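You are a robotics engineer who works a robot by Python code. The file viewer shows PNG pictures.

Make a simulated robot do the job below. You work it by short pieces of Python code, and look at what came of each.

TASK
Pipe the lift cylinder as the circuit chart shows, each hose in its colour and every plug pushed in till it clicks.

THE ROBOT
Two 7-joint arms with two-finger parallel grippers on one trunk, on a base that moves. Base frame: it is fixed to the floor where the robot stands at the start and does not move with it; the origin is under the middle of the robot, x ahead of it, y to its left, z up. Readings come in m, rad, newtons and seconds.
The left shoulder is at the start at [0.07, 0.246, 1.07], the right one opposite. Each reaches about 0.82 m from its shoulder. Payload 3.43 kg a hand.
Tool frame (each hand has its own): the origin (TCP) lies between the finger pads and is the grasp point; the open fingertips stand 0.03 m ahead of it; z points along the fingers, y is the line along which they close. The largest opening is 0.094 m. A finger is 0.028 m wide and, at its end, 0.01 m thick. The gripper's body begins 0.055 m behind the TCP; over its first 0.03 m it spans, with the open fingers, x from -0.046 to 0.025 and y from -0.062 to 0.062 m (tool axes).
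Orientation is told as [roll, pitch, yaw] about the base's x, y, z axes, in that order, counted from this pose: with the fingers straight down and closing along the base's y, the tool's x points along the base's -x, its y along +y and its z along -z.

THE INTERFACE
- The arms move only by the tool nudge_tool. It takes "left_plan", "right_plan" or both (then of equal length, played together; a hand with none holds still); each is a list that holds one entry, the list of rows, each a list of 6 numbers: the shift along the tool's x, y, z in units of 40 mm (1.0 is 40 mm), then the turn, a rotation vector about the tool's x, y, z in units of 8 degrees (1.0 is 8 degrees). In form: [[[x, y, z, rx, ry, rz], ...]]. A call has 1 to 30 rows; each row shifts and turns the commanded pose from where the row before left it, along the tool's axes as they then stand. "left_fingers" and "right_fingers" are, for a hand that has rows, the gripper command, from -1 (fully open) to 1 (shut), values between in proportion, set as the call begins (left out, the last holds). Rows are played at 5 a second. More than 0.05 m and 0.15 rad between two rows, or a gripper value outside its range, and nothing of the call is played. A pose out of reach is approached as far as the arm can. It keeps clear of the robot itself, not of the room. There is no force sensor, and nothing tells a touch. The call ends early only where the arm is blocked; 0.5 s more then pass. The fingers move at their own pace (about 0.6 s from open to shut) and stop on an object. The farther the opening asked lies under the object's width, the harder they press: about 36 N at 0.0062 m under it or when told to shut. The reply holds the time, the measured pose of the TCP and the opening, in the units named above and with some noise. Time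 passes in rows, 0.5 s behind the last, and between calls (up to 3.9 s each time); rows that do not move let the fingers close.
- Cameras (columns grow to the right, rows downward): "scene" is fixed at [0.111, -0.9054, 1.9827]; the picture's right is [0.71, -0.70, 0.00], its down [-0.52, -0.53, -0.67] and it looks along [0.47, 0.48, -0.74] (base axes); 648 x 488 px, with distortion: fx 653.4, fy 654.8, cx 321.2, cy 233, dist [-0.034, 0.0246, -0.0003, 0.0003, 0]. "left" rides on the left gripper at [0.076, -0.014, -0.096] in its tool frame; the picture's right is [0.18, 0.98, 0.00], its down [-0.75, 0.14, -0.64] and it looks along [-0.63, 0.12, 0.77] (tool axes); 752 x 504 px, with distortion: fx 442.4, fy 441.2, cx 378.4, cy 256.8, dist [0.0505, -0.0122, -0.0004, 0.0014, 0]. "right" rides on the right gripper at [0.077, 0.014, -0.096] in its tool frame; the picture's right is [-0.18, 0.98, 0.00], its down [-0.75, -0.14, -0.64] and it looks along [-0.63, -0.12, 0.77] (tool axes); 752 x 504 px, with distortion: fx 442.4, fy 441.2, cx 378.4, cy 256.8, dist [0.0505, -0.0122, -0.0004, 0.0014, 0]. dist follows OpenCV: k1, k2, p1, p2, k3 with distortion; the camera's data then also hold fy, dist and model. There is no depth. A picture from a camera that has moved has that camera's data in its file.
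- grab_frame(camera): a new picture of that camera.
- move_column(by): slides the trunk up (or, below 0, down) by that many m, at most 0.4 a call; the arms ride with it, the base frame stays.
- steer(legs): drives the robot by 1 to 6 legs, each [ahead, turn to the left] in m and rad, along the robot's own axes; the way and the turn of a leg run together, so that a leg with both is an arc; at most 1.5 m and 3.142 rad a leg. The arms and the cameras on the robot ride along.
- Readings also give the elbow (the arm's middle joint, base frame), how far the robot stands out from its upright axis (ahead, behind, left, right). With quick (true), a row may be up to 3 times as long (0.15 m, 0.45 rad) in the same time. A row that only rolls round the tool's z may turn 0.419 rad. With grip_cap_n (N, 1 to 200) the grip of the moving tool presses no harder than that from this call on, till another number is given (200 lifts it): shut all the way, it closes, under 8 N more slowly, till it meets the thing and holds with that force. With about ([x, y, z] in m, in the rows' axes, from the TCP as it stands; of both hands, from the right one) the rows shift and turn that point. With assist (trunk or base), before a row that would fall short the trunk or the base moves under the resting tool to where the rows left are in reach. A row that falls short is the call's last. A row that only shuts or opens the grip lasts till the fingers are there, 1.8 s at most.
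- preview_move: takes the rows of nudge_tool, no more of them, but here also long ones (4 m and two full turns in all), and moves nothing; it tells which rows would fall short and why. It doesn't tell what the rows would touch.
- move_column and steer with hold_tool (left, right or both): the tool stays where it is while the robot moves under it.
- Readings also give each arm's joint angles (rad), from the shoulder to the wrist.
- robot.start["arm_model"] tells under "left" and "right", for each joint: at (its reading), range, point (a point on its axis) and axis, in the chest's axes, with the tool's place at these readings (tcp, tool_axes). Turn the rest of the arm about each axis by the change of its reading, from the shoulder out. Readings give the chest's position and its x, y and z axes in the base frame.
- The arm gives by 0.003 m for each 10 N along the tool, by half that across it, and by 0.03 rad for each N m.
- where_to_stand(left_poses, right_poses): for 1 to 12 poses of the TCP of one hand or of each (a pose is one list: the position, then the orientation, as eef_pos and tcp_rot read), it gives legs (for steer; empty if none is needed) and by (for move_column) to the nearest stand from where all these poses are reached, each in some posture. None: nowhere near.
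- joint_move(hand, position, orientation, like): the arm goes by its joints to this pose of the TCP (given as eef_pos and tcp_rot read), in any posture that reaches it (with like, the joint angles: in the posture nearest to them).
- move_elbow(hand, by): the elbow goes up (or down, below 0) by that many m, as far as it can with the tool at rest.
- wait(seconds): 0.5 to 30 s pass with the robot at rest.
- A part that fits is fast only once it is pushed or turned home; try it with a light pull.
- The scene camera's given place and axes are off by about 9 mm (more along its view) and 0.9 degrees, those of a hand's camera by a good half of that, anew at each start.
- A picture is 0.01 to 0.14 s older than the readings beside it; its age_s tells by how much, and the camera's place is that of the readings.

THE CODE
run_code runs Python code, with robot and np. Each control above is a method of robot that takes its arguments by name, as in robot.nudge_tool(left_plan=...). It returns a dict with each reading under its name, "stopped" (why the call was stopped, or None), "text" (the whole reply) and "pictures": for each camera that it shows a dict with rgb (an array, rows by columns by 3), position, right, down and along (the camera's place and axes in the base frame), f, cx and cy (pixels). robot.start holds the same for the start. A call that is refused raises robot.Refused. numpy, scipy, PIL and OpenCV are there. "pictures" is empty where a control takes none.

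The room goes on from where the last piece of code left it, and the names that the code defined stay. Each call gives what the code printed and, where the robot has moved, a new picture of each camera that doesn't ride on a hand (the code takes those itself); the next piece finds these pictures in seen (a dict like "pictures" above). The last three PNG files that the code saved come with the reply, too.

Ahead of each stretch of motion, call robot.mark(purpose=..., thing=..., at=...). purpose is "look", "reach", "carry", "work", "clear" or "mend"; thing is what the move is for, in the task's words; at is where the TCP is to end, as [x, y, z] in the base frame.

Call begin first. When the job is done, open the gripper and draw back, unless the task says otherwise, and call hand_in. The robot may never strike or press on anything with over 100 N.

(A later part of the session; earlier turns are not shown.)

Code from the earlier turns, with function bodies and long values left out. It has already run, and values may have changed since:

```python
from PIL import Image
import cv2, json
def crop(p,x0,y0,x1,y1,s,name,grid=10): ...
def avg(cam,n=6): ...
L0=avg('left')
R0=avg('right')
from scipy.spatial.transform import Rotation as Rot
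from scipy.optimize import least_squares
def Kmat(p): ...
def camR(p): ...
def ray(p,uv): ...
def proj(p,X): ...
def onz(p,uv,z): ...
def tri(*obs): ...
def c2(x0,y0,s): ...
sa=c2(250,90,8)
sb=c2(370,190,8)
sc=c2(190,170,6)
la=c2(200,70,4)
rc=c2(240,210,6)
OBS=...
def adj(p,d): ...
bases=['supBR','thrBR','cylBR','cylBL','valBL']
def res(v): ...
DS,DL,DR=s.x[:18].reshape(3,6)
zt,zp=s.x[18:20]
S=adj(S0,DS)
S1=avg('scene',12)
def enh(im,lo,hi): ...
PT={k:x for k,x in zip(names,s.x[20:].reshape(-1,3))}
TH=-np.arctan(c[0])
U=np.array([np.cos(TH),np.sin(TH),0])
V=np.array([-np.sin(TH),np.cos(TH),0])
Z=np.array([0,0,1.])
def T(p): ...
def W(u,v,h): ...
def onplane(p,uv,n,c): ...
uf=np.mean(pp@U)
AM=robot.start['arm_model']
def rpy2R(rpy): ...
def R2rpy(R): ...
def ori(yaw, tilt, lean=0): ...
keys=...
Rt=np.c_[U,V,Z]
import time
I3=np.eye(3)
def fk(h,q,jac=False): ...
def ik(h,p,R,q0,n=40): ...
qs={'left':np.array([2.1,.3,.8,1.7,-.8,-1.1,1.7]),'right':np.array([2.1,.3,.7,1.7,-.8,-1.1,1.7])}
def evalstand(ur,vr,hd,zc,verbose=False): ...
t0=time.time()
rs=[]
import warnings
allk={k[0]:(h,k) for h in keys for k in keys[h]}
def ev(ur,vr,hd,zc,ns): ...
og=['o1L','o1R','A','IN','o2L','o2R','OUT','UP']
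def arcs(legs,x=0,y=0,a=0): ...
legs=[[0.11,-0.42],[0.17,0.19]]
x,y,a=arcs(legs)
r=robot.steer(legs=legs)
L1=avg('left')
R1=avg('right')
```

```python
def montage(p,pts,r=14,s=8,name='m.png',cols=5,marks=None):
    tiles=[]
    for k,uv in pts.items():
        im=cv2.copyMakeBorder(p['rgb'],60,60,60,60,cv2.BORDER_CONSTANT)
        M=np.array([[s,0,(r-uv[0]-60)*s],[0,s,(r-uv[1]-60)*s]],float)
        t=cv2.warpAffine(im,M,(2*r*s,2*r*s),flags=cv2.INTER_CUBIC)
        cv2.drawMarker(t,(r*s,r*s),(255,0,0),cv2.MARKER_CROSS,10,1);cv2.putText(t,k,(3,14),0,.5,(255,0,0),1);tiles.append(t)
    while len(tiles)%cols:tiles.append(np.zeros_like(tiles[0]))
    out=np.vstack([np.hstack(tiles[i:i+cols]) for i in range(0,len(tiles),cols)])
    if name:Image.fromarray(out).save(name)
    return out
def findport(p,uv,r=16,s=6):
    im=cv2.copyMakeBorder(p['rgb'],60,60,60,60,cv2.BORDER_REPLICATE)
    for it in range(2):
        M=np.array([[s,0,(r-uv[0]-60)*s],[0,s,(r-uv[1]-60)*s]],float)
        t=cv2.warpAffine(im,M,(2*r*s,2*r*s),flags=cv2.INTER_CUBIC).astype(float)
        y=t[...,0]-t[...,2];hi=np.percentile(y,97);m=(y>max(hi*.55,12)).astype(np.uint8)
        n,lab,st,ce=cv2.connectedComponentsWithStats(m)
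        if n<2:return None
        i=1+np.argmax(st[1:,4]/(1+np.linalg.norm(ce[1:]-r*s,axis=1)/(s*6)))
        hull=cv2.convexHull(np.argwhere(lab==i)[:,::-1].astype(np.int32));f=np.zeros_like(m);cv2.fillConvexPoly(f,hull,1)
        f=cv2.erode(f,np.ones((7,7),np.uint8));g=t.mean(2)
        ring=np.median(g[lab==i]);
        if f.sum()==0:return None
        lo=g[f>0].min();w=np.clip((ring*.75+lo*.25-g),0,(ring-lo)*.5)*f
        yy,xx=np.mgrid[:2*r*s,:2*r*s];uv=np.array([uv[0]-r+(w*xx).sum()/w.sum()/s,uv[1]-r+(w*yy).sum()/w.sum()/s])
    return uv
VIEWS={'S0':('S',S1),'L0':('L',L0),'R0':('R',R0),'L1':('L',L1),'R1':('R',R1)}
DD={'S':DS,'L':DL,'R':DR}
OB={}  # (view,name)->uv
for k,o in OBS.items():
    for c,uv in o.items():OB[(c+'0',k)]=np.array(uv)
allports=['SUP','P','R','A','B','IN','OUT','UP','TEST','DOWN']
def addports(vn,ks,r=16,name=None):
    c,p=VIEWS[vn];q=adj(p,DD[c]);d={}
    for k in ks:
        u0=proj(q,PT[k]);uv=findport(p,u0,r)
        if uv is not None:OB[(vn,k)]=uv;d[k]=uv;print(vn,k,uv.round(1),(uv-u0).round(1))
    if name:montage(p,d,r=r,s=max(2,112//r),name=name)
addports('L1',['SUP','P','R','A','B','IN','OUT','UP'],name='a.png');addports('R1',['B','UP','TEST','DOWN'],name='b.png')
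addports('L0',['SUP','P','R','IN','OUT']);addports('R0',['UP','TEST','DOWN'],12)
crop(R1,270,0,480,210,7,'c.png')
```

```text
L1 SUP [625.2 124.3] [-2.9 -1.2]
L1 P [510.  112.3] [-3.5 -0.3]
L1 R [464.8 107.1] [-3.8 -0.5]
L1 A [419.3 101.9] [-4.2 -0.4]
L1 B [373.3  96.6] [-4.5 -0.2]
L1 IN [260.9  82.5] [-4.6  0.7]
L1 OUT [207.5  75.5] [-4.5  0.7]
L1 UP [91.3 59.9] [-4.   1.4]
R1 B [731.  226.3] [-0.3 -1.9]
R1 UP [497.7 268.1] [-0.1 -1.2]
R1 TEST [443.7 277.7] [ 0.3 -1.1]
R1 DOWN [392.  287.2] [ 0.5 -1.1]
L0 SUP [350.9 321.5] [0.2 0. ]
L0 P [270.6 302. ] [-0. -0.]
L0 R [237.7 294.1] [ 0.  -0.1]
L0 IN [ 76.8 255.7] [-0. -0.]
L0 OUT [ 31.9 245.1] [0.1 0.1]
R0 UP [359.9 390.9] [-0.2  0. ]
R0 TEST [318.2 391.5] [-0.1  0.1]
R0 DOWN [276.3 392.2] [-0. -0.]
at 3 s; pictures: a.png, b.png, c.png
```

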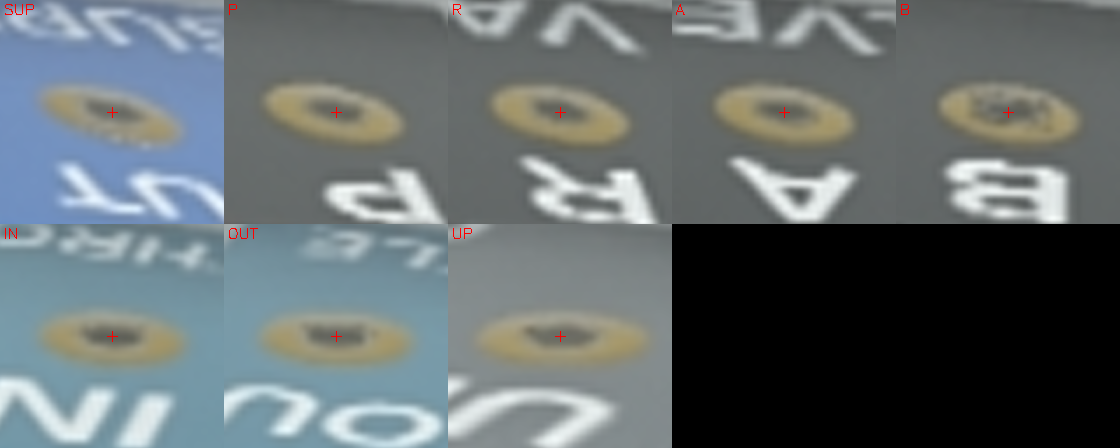

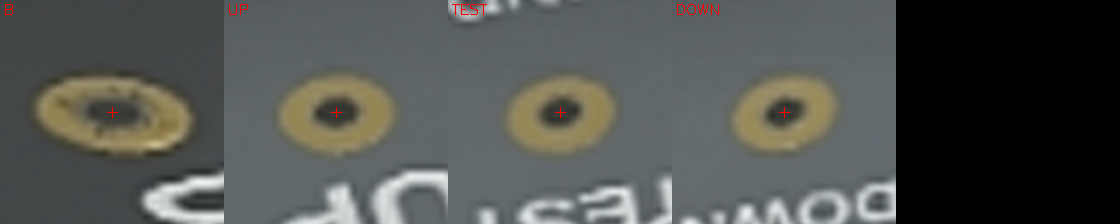

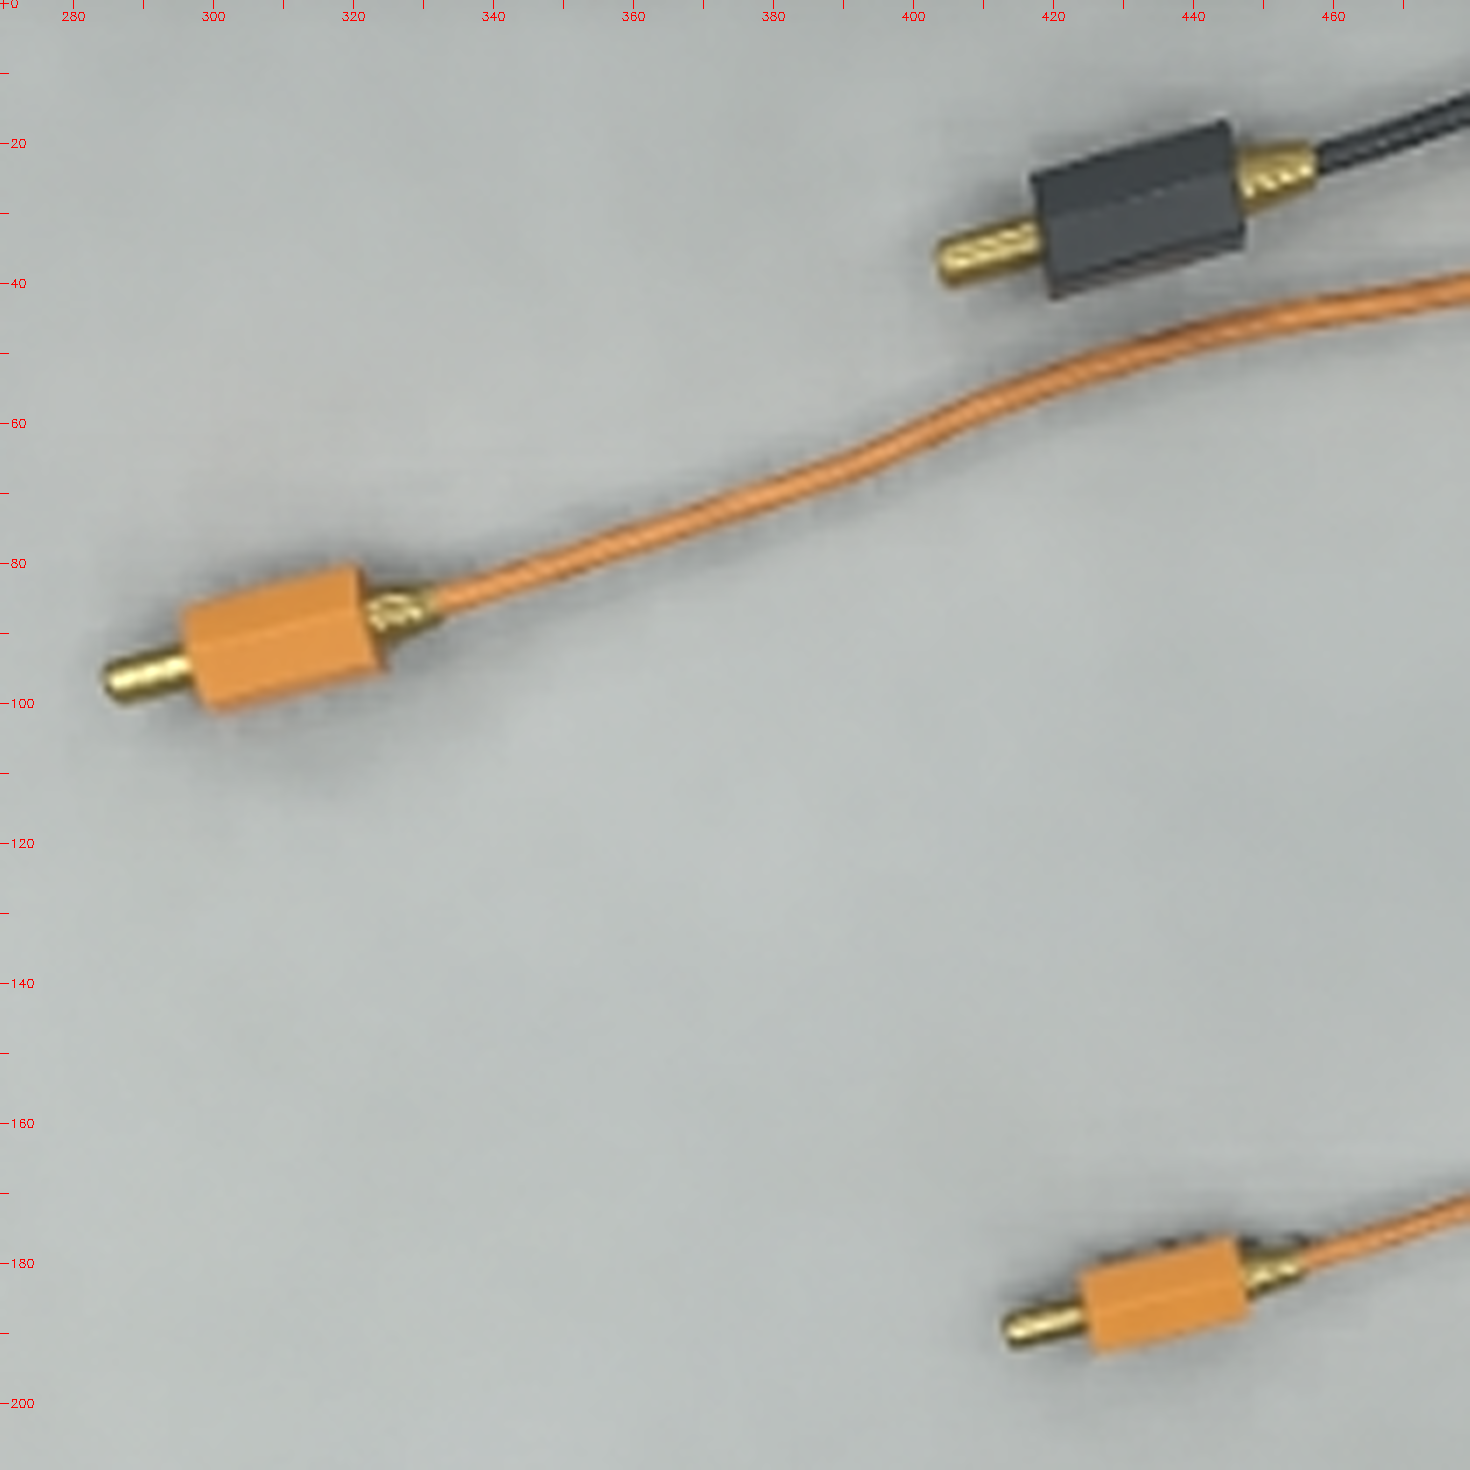

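```python
r1=c2(270,0,7)
for k,uv in {'kR':r1(1138,209),'o2R':r1(283,640),'o1R':r1(1165,1295)}.items():OB[('R1',k)]=np.array(uv)
OB[('S0','o2R')]=np.array(sc(966,1295));PT['o2R']=onz(S,sc(966,1295),zt+.008)
HP=0.0075
def BA(verbose=True):
    global zt,zp,TH,U,V,uf,VD,Rt
    ns=sorted({k for (_,k) in OB if sum(1 for (_,k2) in OB if k2==k)>1});vs=[v for v in VIEWS if VIEWS[v][0]!='S']
    ix={k:i for i,k in enumerate(ns)};per={v:[k for (v2,k) in OB if v2==v and k in ix] for v in VIEWS};nv=len(vs)
    def res(x,det=False):
        D={c:x[6*i:6*i+6] for i,c in enumerate('SLR')};zt_,zp_,th,uf_=x[18:22];E=x[22:22+6*nv].reshape(-1,6);X=x[22+6*nv:].reshape(-1,3);r=[];dd={}
        for v,(c,p) in VIEWS.items():
            if not per[v]:continue
            q=adj(p,D[c]+(E[vs.index(v)] if c!='S' else 0))
            e=np.atleast_2d(proj(q,X[[ix[k] for k in per[v]]]))-np.array([OB[(v,k)] for k in per[v]]);dd[v]=e
            r.append((e/np.array([[SIG.get((v,k),.35 if k in allports else .8)] for k in per[v]])).ravel())
        if det:return dd
        for k in ns:
            x_=X[ix[k]]
            if k in allports:r.append([(x_[2]-zp_)/.0002,(x_[0]*np.cos(th)+x_[1]*np.sin(th)-uf_)/.0003])
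            elif k in bases:r.append([(x_[2]-zt_)/.001])
            elif k[0] in'kob' and k!='knob':r.append([(x_[2]-zt_-HP)/.0005])
        r.append(D['S']/np.array([.005,.005,.009,.009,.009,.009]))
        for c in'LR':r.append(D[c]/np.array([.003,.003,.004,.005,.005,.005]))
        r.append((E/np.array([.0005]*3+[.0012]*3)).ravel())
        for f in EXTRA:r.append(f(D))
        return np.concatenate(r)
    s_=least_squares(res,np.r_[DD['S'],DD['L'],DD['R'],zt,zp,TH,uf,np.zeros(6*nv),np.array([PT[k] for k in ns]).ravel()],x_scale=.01,loss='soft_l1',f_scale=2)
    x=s_.x
    for i,c in enumerate('SLR'):DD[c]=x[6*i:6*i+6]
    zt,zp,TH,uf=x[18:22];U=np.array([np.cos(TH),np.sin(TH),0]);V=np.array([-np.sin(TH),np.cos(TH),0]);Rt=np.c_[U,V,Z]
    VD=dict(zip(vs,x[22:22+6*nv].reshape(-1,6)))
    for k,p in zip(ns,x[22+6*nv:].reshape(-1,3)):PT[k]=p
    sd=np.sqrt(np.diag(np.linalg.inv(s_.jac.T@s_.jac)))
    print('cost',round(s_.cost,1),'zt,zp,uf',np.array([zt,zp,uf]),np.degrees(TH).round(2),'sd',sd[18:22])
    for i,c in enumerate('SLR'):print(c,DD[c],'sd',sd[6*i:6*i+6])
    if verbose:
        for v,e in res(x,True).items():print(v,np.abs(e).max().round(2),per[v][np.abs(e).max(1).argmax()],VD.get(v))
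        for k in ns:print(k,T(PT[k]),end='; ')
SIG={};EXTRA=[]
for k in ['SUP','P','R','A','B','IN','OUT','UP']:SIG[('L1',k)]=.6
BA()
```

```text
cost 13.7 zt,zp,uf [0.8236 0.8735 0.9042] -9.74 sd [0.0036 0.0035 0.0031 0.0034]
S [ 0.0016  0.0021 -0.0089 -0.013  -0.0046  0.0002] sd [0.0043 0.0043 0.0046 0.0031 0.0032 0.0033]
L [ 0.0004  0.0013 -0.0039 -0.0016 -0.0098  0.0018] sd [0.0026 0.0026 0.0034 0.0033 0.0029 0.0024]
R [ 0.0002 -0.0017  0.0037  0.0134  0.0076  0.0004] sd [0.0023 0.0025 0.003  0.004  0.0033 0.0026]
S0 0.87 valBL None
L0 0.4 valBL [-0.0003  0.0001 -0.0001 -0.0002 -0.001  -0.0006]
R0 0.36 cylBL [ 0.0002 -0.0001  0.0001  0.0008  0.0007 -0.    ]
L1 0.25 SUP [ 0.0003 -0.0001  0.      0.0001  0.0005  0.0008]
R1 0.36 kR [-0.0002  0.0001 -0.     -0.0003 -0.0004  0.    ]
A [0.9042 0.0648 0.0499]; B [0.9042 0.0209 0.0499]; DOWN [ 0.9042 -0.3626  0.0499]; IN [ 0.9042 -0.0834  0.0499]; OUT [ 0.9042 -0.1313  0.0499]; P [0.9042 0.1528 0.0499]; R [0.9042 0.1089 0.0499]; SUP [0.9042 0.2665 0.0499]; TEST [ 0.9042 -0.2969  0.0499]; UP [ 0.9043 -0.2311  0.0499]; cylBL [ 0.9071 -0.203   0.0001]; cylBR [ 0.907  -0.3905  0.0002]; kL [0.635  0.1595 0.0075]; kR [ 0.6349 -0.2639  0.0075]; knob [ 0.9392 -0.1074  0.1093]; o1L [0.7846 0.1778 0.0075]; o1R [ 0.7963 -0.2851  0.0075]; o2L [0.6604 0.0718 0.0075]; o2R [ 0.6605 -0.3911  0.0075]; supBR [0.9073 0.2232 0.    ]; thrBR [ 0.9065 -0.1563  0.0005]; valBL [ 0.9067  0.1804 -0.0001];
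at 3 s; pictures: none, as the robot has not moved
```

```python
def toolcam(c,D=None):
    sg=-1 if c=='L' else 1
    p=dict(L0 if c=='L' else R0);p['position']=MOUNT[c][0];p['right'],p['down'],p['along']=MOUNT[c][1].T
    return adj(p,DD[c] if D is None else D)
def read(n=1):
    pass
rr=robot.preview_move(left_plan=[[[0,0,0,0,0,0]]]);print(rr)
print(robot.grab_frame(camera='left')['text'])
print({k:v for k,v in seen['scene'].items() if k!='rgb'})
print([a for a in dir(robot) if not a.startswith('_')])
crop(enh(L1['rgb'],30,170),120,110,680,400,3,'a.png');crop(enh(R1['rgb'],30,170),100,110,700,430,3,'b.png')
```

```text
{'stopped': None, 'text': 'every row is in reach', 'every row is in reach': '', 'pictures': {}}
taken
{'position': array([ 0.111 , -0.9054,  1.9827]), 'right': array([ 0.7145, -0.6996,  0.    ]), 'down': array([-0.5163, -0.5273, -0.6749]), 'along': array([ 0.4721,  0.4822, -0.7379]), 'f': 653.4, 'cx': 321.2, 'cy': 233.0, 'fy': 654.8, 'dist': array([-0.034 ,  0.0246, -0.0003,  0.0003,  0.    ]), 'model': 'radial', 'age_s': 0.024}
['Refused', 'start']
at 3 s; pictures: scene, a.png, b.png
```

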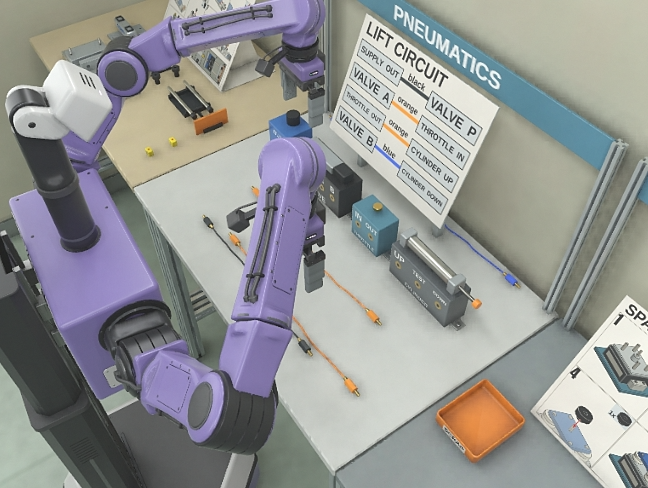

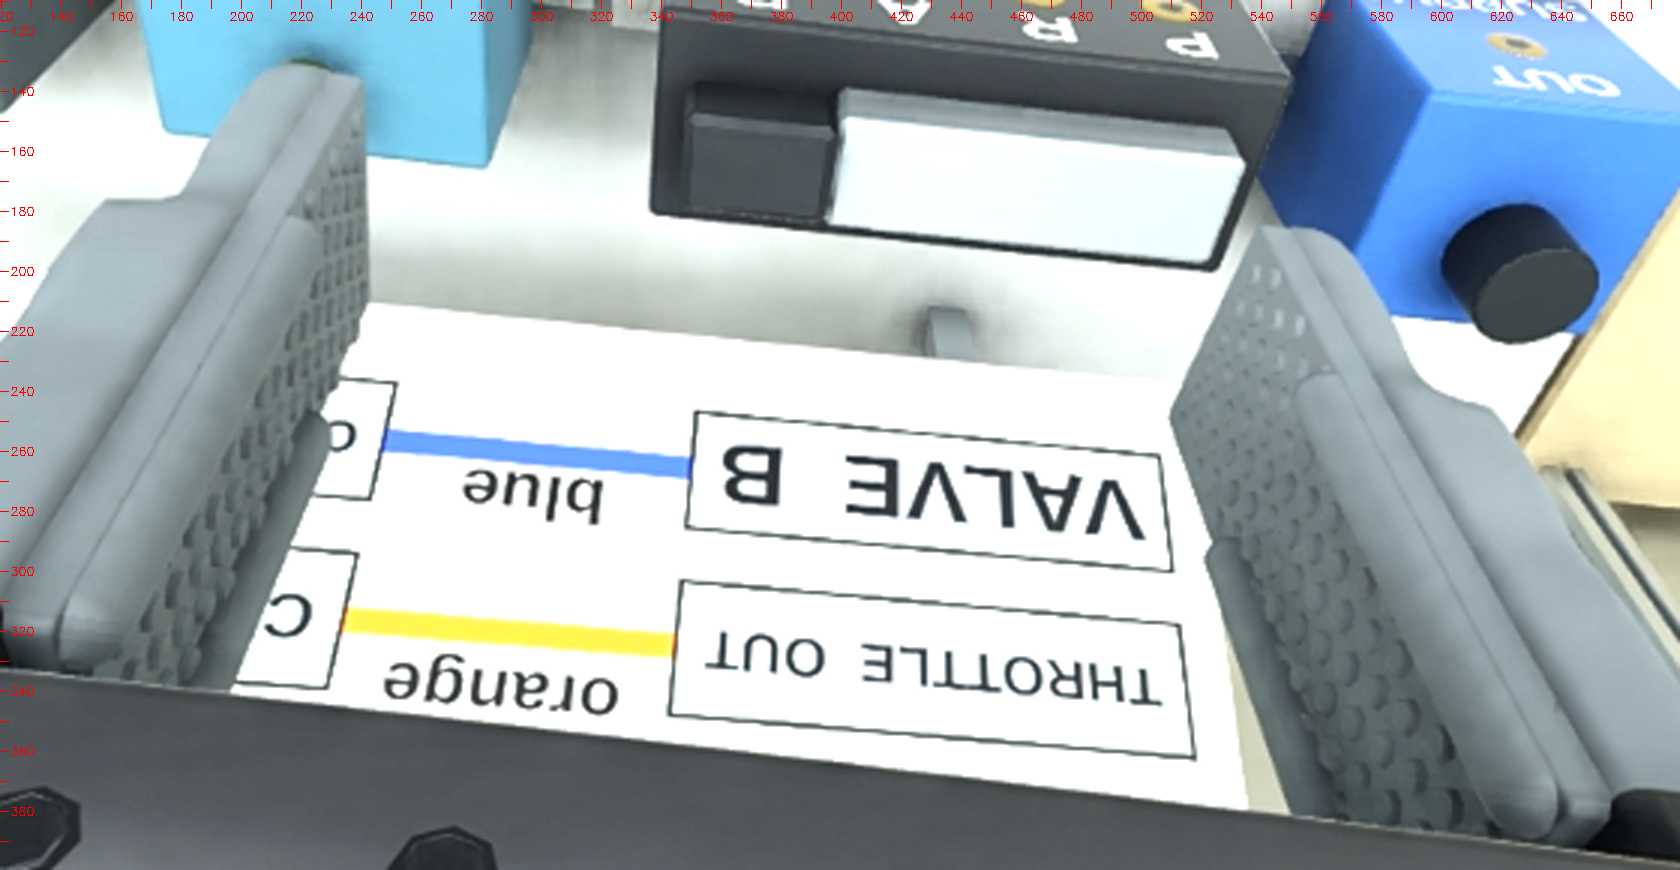

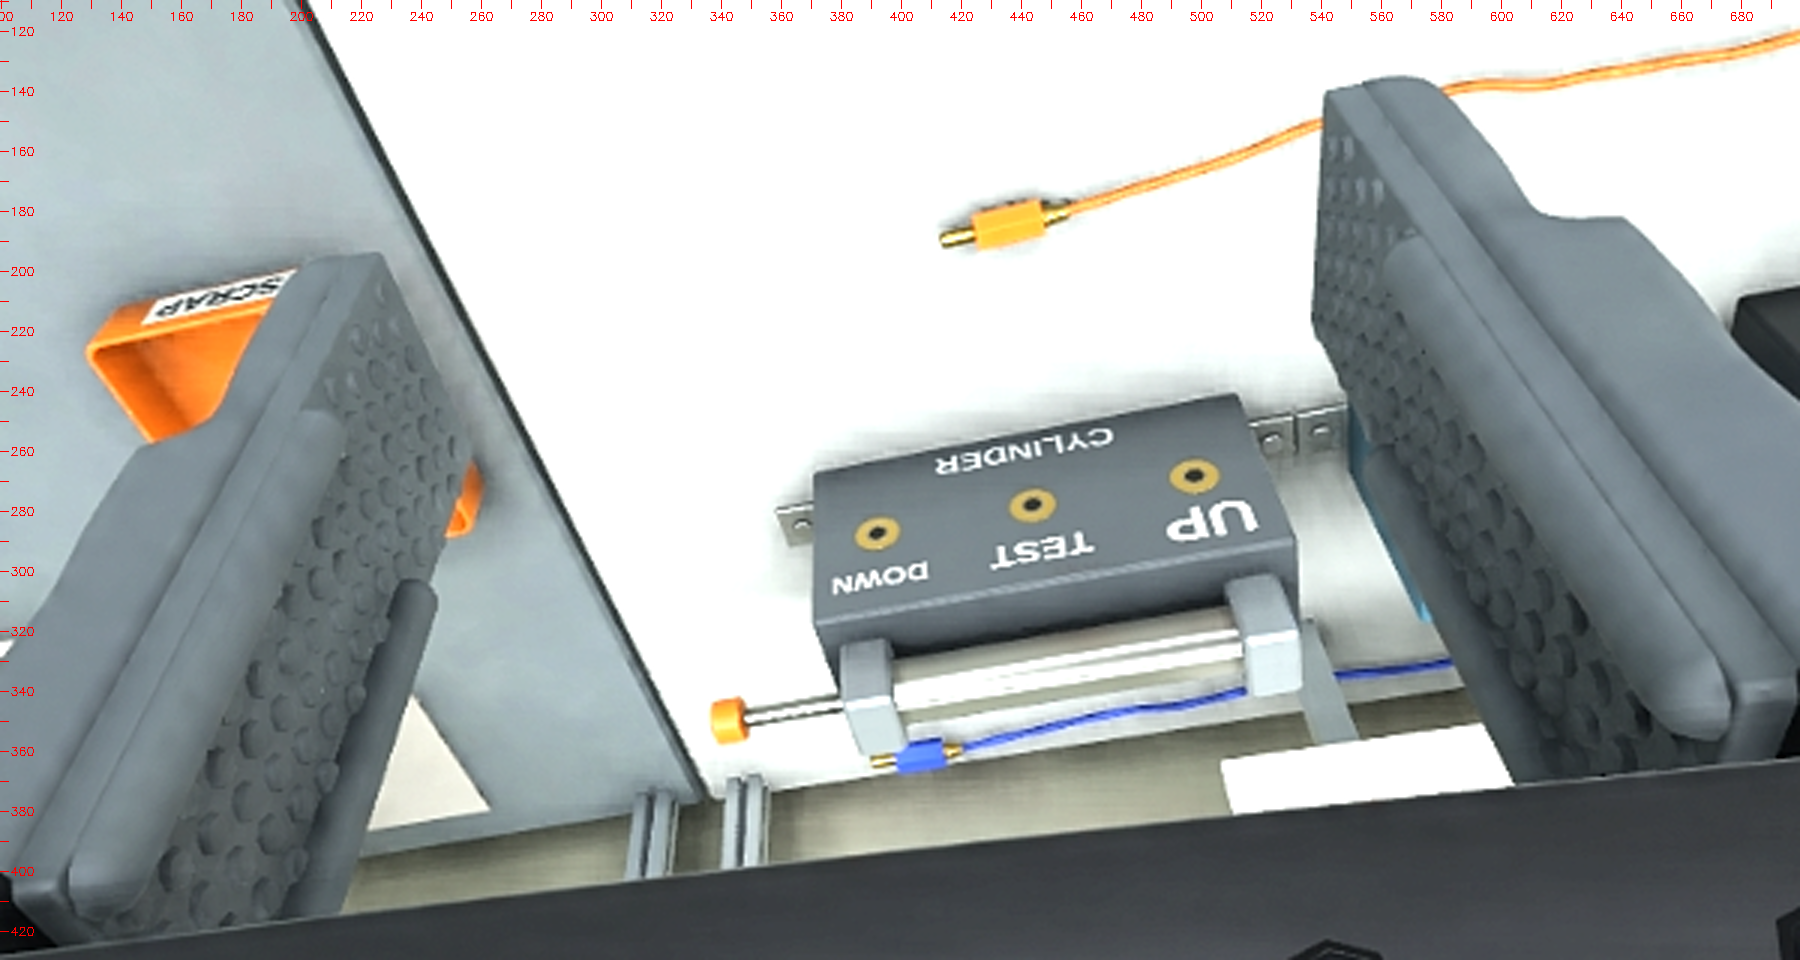

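```python
def mount(sg):
    a=np.radians(10.55)*sg;b=np.radians(40.0);Rz=Rot.from_euler('z',a).as_matrix()
    return Rz@np.array([.0778,0,-.0962]),Rz@np.array([[0,1,0],[-np.cos(b),0,-np.sin(b)],[-np.sin(b),0,np.cos(b)]]).T
MOUNT={'L':mount(-1),'R':mount(1)};print(MOUNT)
FT={'L':np.array([(240.2,135.5),(242.5,209.8),(540.8,185.8),(509.8,248.2)]),'R':np.array([(227.2,194.5),(257.2,259.8),(541.8,140.5),(537.2,217.2)])}
def tips(w,g,z):return np.array([(w,-g,z),(-w,-g,z),(w,g,z),(-w,g,z)])
for c in'LR':
    print(c,proj(toolcam(c,np.zeros(6)),tips(.014,.047,.03))-FT[c])
    print(np.array([onplane(toolcam(c),uv,Z,.03) for uv in FT[c]]))
```

```text
{'L': (array([ 0.0765, -0.0142, -0.0962]), array([[ 0.1831, -0.7531, -0.6319],
       [ 0.9831,  0.1403,  0.1177],
       [ 0.    , -0.6428,  0.766 ]])), 'R': (array([ 0.0765,  0.0142, -0.0962]), array([[-0.1831, -0.7531, -0.6319],
       [ 0.9831, -0.1403, -0.1177],
       [ 0.    , -0.6428,  0.766 ]]))}
L [[ -8.8728  -8.76  ]
 [ -8.5873  -4.9621]
 [-10.5758  -8.0637]
 [-10.9447  -3.4816]]
[[ 0.0109 -0.0467  0.03  ]
 [-0.0172 -0.0466  0.03  ]
 [ 0.0106  0.0522  0.03  ]
 [-0.0169  0.052   0.03  ]]
R [[ -0.1551 -16.6144]
 [  1.0184 -15.0633]
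 [-15.8171 -13.9981]
 [-13.9029 -12.4561]]
[[ 0.011  -0.0455  0.03  ]
 [-0.0164 -0.0456  0.03  ]
 [ 0.0115  0.0519  0.03  ]
 [-0.0159  0.0519  0.03  ]]
at 3 s; pictures: none, as the robot has not moved
```

```python
def fingerres(D):
    X={c:np.array([onplane(toolcam(c,D[c]),uv,Z,.03) for uv in FT[c]]) for c in'LR'}
    g=np.mean([np.abs(X[c][:,1]).mean() for c in'LR']);r=[]
    for c in'LR':r+=list(((X[c]-tips(.0139,g,.03))[:,:2]/.0005).ravel())
    return np.array(r+[(g-.0485)/.002])
EXTRA=[fingerres];BA()
def view(vn):
    c,p=VIEWS[vn];return adj(p,DD[c]+(VD[vn] if vn in VD else 0))
print()
def plugaxis(q,tip,tail,h=None):
    z=zt+(HP if h is None else h);a=T(onz(q,tip,z));b=T(onz(q,tail,z));d=a-b
    print('tip',a,'tail',b,'len',np.linalg.norm(d).round(4),'yaw',np.degrees(np.arctan2(d[1],d[0])).round(1));return a,b
plugaxis(view('L0'),la(543,628),la(388,590));plugaxis(view('R1'),r1(1002,1330),r1(1307,1258));plugaxis(view('R0'),rc(386,694),rc(588,688))
plugaxis(view('R1'),r1(103,680),r1(440,601));plugaxis(view('R1'),r1(936,267),r1(1316,162))
plugaxis(view('R1'),r1(1040,236),r1(1238,184))
```

```text
cost 16.8 zt,zp,uf [0.8244 0.874  0.9007] -9.74 sd [0.0022 0.0021 0.0024 0.0017]
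S [ 0.0012  0.0027 -0.0111 -0.0146 -0.005   0.0012] sd [0.0042 0.0044 0.004  0.0028 0.0029 0.0029]
L [-0.0015 -0.0014 -0.0056 -0.001  -0.0113  0.0015] sd [0.0005 0.0006 0.0017 0.003  0.0024 0.0019]
R [-0.0033 -0.0028  0.0015  0.0147  0.0075  0.0005] sd [0.0005 0.0005 0.0016 0.0026 0.0023 0.0019]
S0 0.9 valBL None
L0 0.39 valBL [-0.0002  0.0001 -0.     -0.0003 -0.0007 -0.0004]
R0 0.37 kR [ 0.0003 -0.0002  0.0001  0.0008  0.0013 -0.0001]
L1 0.23 SUP [ 0.0002 -0.     -0.0001  0.0002  0.0002  0.0005]
R1 0.37 kR [-0.0002  0.0001  0.0001 -0.0003 -0.0006 -0.0001]
A [0.9007 0.0615 0.0496]; B [0.9008 0.0177 0.0496]; DOWN [ 0.9008 -0.3656  0.0496]; IN [ 0.9007 -0.0865  0.0495]; OUT [ 0.9007 -0.1344  0.0495]; P [0.9007 0.1493 0.0495]; R [0.9007 0.1054 0.0495]; SUP [0.9007 0.2626 0.0495]; TEST [ 0.9007 -0.2999  0.0495]; UP [ 0.9008 -0.2341  0.0496]; cylBL [ 0.9034 -0.2061  0.    ]; cylBR [ 0.9033 -0.3934  0.0001]; kL [0.632  0.156  0.0075]; kR [ 0.6315 -0.2668  0.0075]; knob [ 0.9358 -0.1105  0.1089]; o1L [0.7812 0.1742 0.0075]; o1R [ 0.7927 -0.2881  0.0075]; o2L [0.6573 0.0685 0.0075]; o2R [ 0.657  -0.394   0.0075]; supBR [ 0.9036  0.2193 -0.    ]; thrBR [ 0.9029 -0.1594  0.0004]; valBL [ 0.903   0.1766 -0.0001]; 
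tip [0.7801 0.2014 0.0075] tail [0.7827 0.1513 0.0075] len 0.0501 yaw 93.0
tip [ 0.7928 -0.3153  0.0075] tail [ 0.7917 -0.2643  0.0075] len 0.051 yaw -88.7
tip [ 0.7933 -0.3155  0.0075] tail [ 0.7921 -0.2649  0.0075] len 0.0505 yaw -88.7
tip [ 0.6563 -0.4209  0.0075] tail [ 0.6571 -0.3705  0.0075] len 0.0504 yaw -91.0
tip [ 0.6319 -0.2936  0.0075] tail [ 0.6318 -0.2433  0.0075] len 0.0503 yaw -90.0
tip [ 0.6316 -0.2795  0.0075] tail [ 0.6319 -0.2534  0.0075] len 0.0261 yaw -90.7
at 3 s; pictures: none, as the robot has not moved
```

```python
from scipy.interpolate import PchipInterpolator
S=view('S0')
print('cap',[T(tri((S,a),(view('R1'),b))[0]) for a,b in[(sb(675,770),(100+848/3,110+712/3))]])
print('valcap',T(tri((S,sa(660,628)),(view('L1'),(120+843/3,110+117/3)))[0]),'supknob',T(tri((S,sa(346,193)),(view('L1'),(120+1535/3,110+295/3)))[0]))
CAM={'left':'L','right':'R'}
def toolpose(p,c):
    R=camR(p)@MOUNT[c][1].T;return p['position']-R@MOUNT[c][0],R
CMD={'left':(np.array(r['left_eef_pos']),rpy2R(r['left_tcp_rot'])),'right':(np.array(r['right_eef_pos']),rpy2R(r['right_tcp_rot']))}
for h,p in(('left',L1),('right',R1)):
    a,b=toolpose(p,CAM[h]);print(a-CMD[h][0],Rot.from_matrix(b@CMD[h][1].T).as_rotvec())
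def curve(start,wps):
    ps=[start[0]]+[w[0] for w in wps];Rs=[start[1]]+[w[1] for w in wps]
    rv=[Rot.from_matrix(R@Rs[len(Rs)//2].T).as_rotvec() for R in Rs];Y=np.c_[np.array(ps),np.array(rv)]
    d=np.array([max(np.linalg.norm(Y[i+1,:3]-Y[i,:3])/.045,np.linalg.norm(Y[i+1,3:]-Y[i,3:])/.135,1e-3) for i in range(len(wps))])
    t=np.r_[0,np.cumsum(d)];f=PchipInterpolator(t/t[-1],Y,axis=0)
    return (lambda s:(f(s)[:3],Rot.from_rotvec(f(s)[3:]).as_matrix()@Rs[len(Rs)//2])),t[-1]
def ease(s,a=.2):
    v=1/(1-a)
    return v*s*s/(2*a) if s<a else (1-v*(1-s)**2/(2*a) if s>1-a else v*(s-a/2))
def plan(n=None,lin=False,**W_):
    cs={h:curve(CMD[h],w) for h,w in W_.items() if w is not None}
    n=n or max(2,int(np.ceil(max(c[1] for c in cs.values())*1.25)))
    while True:
        out={};ok=True
        for h,(f,_) in cs.items():
            p,R=CMD[h];rows=[];poses=[]
            for i in range(1,n+1):
                p2,R2=f(i/n if lin else ease(i/n));d=R.T@(p2-p);w=Rot.from_matrix(R.T@R2).as_rotvec()
                ok&=np.linalg.norm(d)<.049 and np.linalg.norm(w)<.147
                rows.append([float(x) for x in np.r_[d/.04,w/np.radians(8)]]);p,R=p2,R2;poses.append((p,R))
            out[h]=(rows,poses)
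        if ok:return out
        n+=1
def preview(pl):
    print(len(next(iter(pl.values()))[0]),'rows:',robot.preview_move(**{h+'_plan':[pl[h][0]] for h in pl})['text'])
def width2cmd(w):return float(np.clip(1-w/.047,-1,1))
LAST={}
def go(pl,lw=None,rw=None,quiet=False,**kw):
    global LAST
    a={h+'_plan':[pl[h][0]] for h in pl}
    if lw is not None:a['left_fingers']=width2cmd(lw)
    if rw is not None:a['right_fingers']=width2cmd(rw)
    r=robot.nudge_tool(**a,**kw);LAST=r
    if r['stopped']:print('STOPPED',r['stopped'])
    for h in pl:
        CMD[h]=pl[h][1][-1];p=np.array(r[h+'_eef_pos']);R=rpy2R(r[h+'_tcp_rot'])
        if not quiet:print(h,'t',r['time'],'at',T(p),'err mm',((p-CMD[h][0])@Rt*1000).round(1),'rot err deg',np.degrees(Rot.from_matrix(R@CMD[h][1].T).as_rotvec()@Rt).round(2),'w',r[h+'_width'],'q',r[h+'_joint angles'])
    return r
def mark(purpose,thing,p):robot.mark(purpose=purpose,thing=thing,at=[round(float(x),4) for x in p])
TILT=8;CL=.001
def grasp_pose(u,v,yaw,up=0,tilt=TILT):
    t=np.radians(tilt);back=.03*np.sin(t)+.014*np.cos(t)+.003-.013;hh=.03*np.cos(t)+.014*np.sin(t)+CL
    y=np.radians(yaw);return W(u-back*np.cos(y),v-back*np.sin(y),hh+up),ori(yaw,tilt)
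gl=grasp_pose(.7812,.1744,93,.05);gr=grasp_pose(.7927,-.2882,-88.7,.05)
pl=plan(left=[gl],right=[gr]);preview(pl)
```

```text
cap [array([ 0.9153, -0.3838,  0.1281])]
valcap [0.9205 0.0449 0.1121] supknob [0.9541 0.2674 0.1148]
[-0.001   0.0007 -0.0008] [0.0007 0.0008 0.0015]
[ 0.0002  0.0008 -0.0001] [-0.0004  0.0029 -0.0017]
16 rows: every row is in reach
at 3 s; pictures: scene
```

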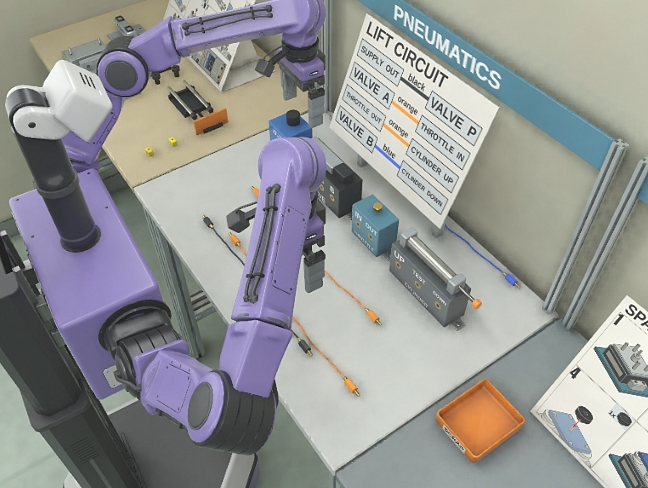

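```python
for h,p in(('left',L1),('right',R1)):CMD[h]=toolpose(p,CAM[h])
pl=plan(left=[gl],right=[gr])
mark('reach','orange hose plugs',gl[0])
r=go(pl,lw=.045,rw=.045);print(r['text'],r['pictures'].keys())
L2=avg('left',8);R2=avg('right',8)
for h,p in(('left',L2),('right',R2)):
    a,b=toolpose(p,CAM[h]);print((a-CMD[h][0])@Rt,Rot.from_matrix(b@CMD[h][1].T).as_rotvec())
    if h in r['pictures']:
        q=r['pictures'][h];Rr=rpy2R(r[h+'_tcp_rot']);print('mount',Rr.T@(q['position']-r[h+'_eef_pos']),Rr.T@camR(q))
crop(L2,0,0,752,420,2,'a.png',20);crop(R2,0,0,752,420,2,'b.png',20)
```

```text
left t 7.1 at [0.7826 0.1666 0.0821] err mm [ 1.   0.2 -0.6] rot err deg [ 0.13  0.06 -0.17] w 0.0451 q [2.655, -0.211, 0.002, 1.859, 0.319, -0.955, 1.984]
right t 7.1 at [ 0.7926 -0.279   0.0819] err mm [ 0.1  1.1 -0.8] rot err deg [-0.03  0.23 -0.2 ] w 0.0446 q [2.262, 0.592, 0.747, 1.714, -0.702, -1.492, 2.73]
time: 7.1
left_eef_pos: [0.7995, 0.0318, 0.9065]
left_tcp_rot: [0.001, -0.142, 1.45]
left_width: 0.0451
left_joint angles: [2.655, -0.211, 0.002, 1.859, 0.319, -0.955, 1.984]
left_elbow: [0.5377, 0.0507, 1.3069]
right_eef_pos: [0.734, -0.4091, 0.9063]
right_tcp_rot: [-0.004, -0.14, -1.721]
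right_width: 0.0446
right_joint angles: [2.262, 0.592, 0.747, 1.714, -0.702, -1.492, 2.73]
right_elbow: [0.4567, -0.5217, 1.2144]
left joints allow a turn about the tool's z of: [6.283, -0.349]
right joints allow a turn about the tool's z of: [1.222, -6.283]
trunk travel left (down, up): [-0.65, 0.19]
robot x, y, heading: [0.2738, -0.077, -0.229]
stands out: [0.577, 0.272, 0.311, 0.47]
chest position: [0.2753, -0.0781, 1.0691]
chest axes: [[0.9738, -0.2276, -0.0003], [0.2276, 0.9738, -0.0003], [0.0004, 0.0002, 1.0]] dict_keys([])
[ 0.0004  0.     -0.0013] [-0.0001 -0.0014 -0.0027]
[-0.0003  0.0008  0.0017] [ 0.0011  0.0019 -0.0024]
at 7 s; pictures: scene, a.png, b.png
```

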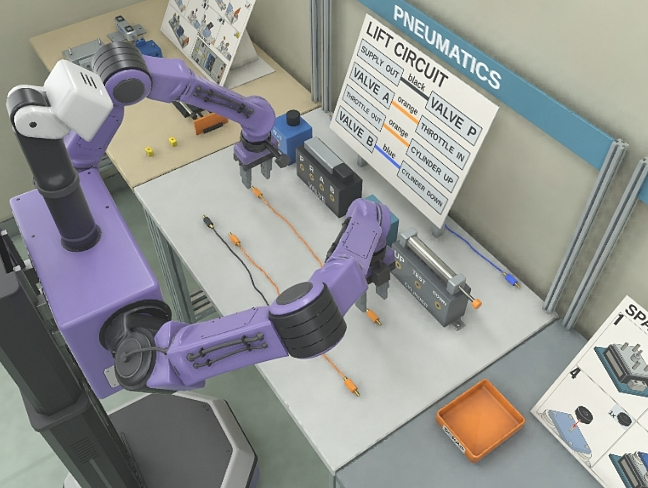

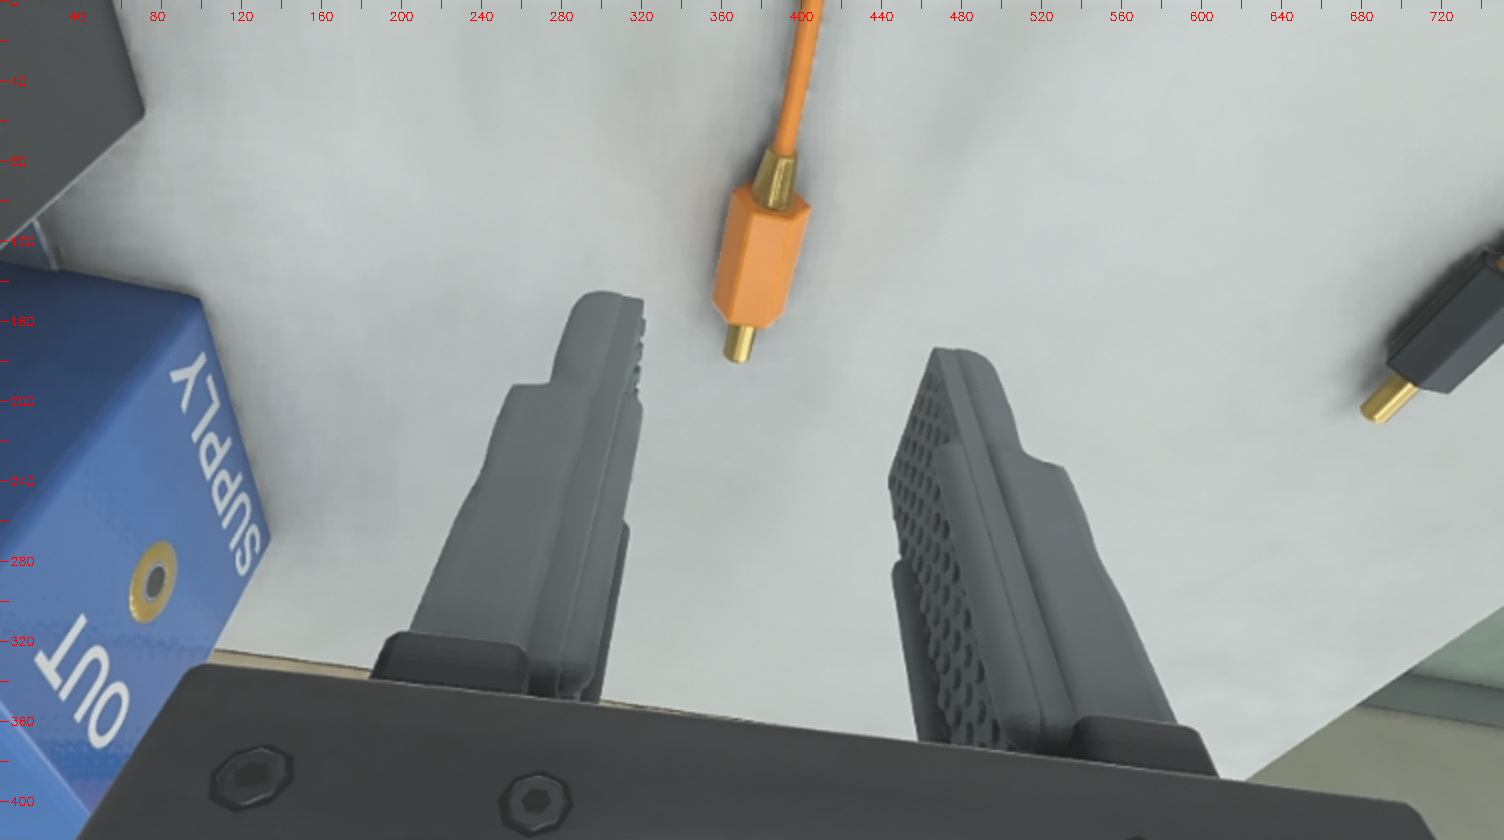

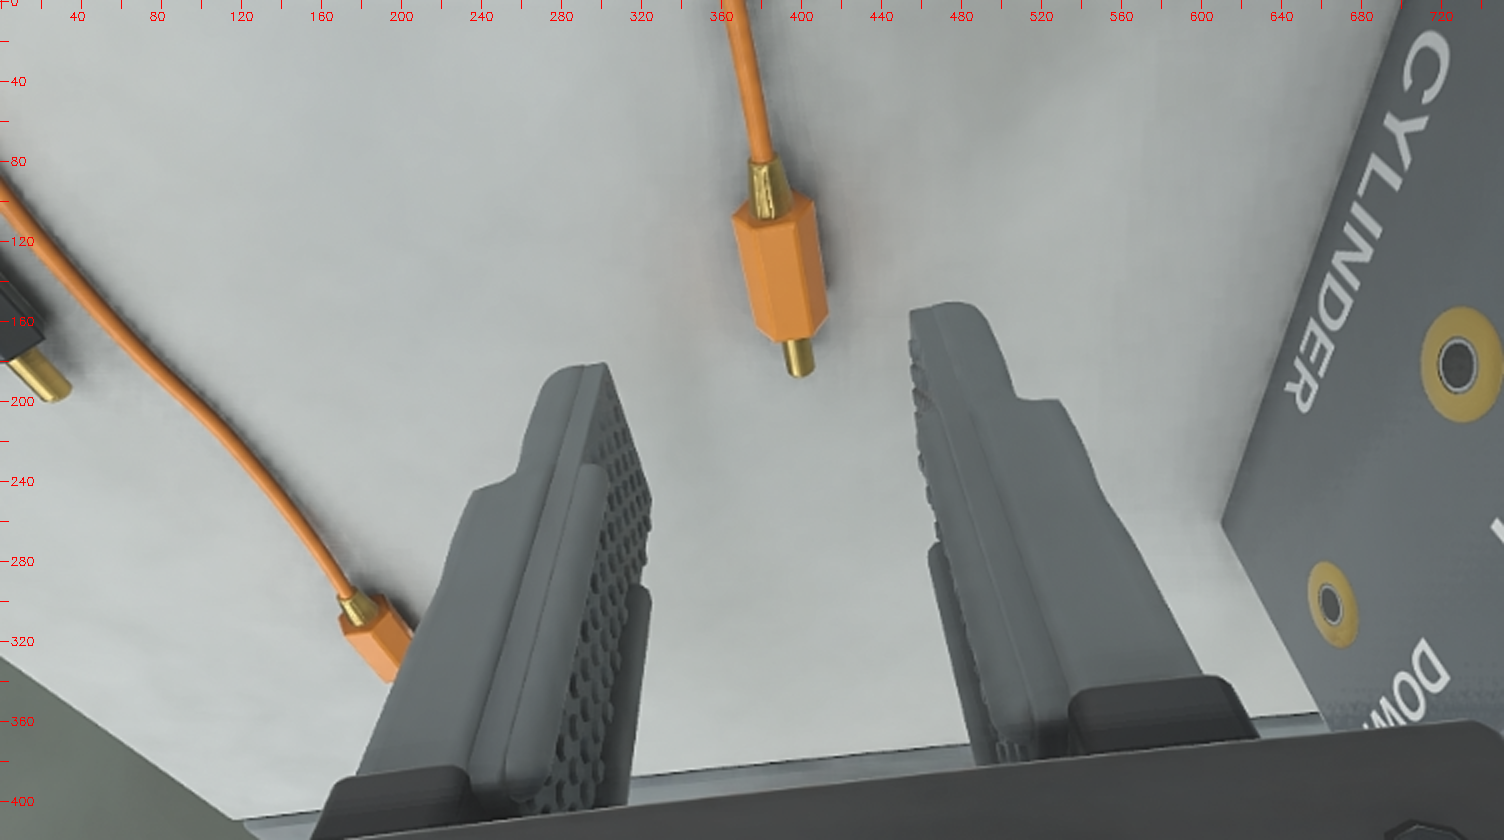

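```python
for c in('left','right'):
    ps=[robot.grab_frame(camera=c)['pictures'][c] for i in range(4)]
    for p in ps:
        a,b=toolpose(p,CAM[c]);print(T(a),R2rpy(b),p['age_s'],p['rgb'][100,100])
    Rr=rpy2R(r[c+'_tcp_rot']);q=ps[0];print('mount',Rr.T@(q['position']-r[c+'_eef_pos']))
a=crop(L2,340,60,430,200,8,None);b=crop(R2,345,60,435,200,8,None);Image.fromarray(np.hstack([a,b])).save('a.png')
a=crop(L2,40,250,140,330,8,None);b=crop(R2,690,140,752,220,8,None);c=crop(R2,640,260,700,340,8,None);Image.fromarray(np.hstack([a,b,c])).save('b.png')
```

```text
[0.782  0.1664 0.0814] [-0.0015 -0.1397  1.4506] 0.054 [188 195 194]
[0.782  0.1664 0.0814] [-0.0015 -0.1397  1.4506] 0.054 [182 190 187]
[0.782  0.1664 0.0814] [-0.0015 -0.1397  1.4506] 0.054 [193 201 199]
[0.782  0.1664 0.0814] [-0.0015 -0.1397  1.4506] 0.054 [185 191 190]
mount [ 0.0765 -0.0135 -0.0957]
[ 0.7923 -0.2794  0.0843] [-0.002  -0.1388 -1.7202] 0.029 [178 183 182]
[ 0.7923 -0.2794  0.0843] [-0.002  -0.1388 -1.7202] 0.029 [185 191 188]
[ 0.7923 -0.2794  0.0843] [-0.002  -0.1388 -1.7202] 0.029 [180 184 183]
[ 0.7923 -0.2794  0.0843] [-0.002  -0.1388 -1.7202] 0.029 [196 201 199]
mount [ 0.0757  0.0136 -0.0987]
at 7 s; pictures: a.png, b.png
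```

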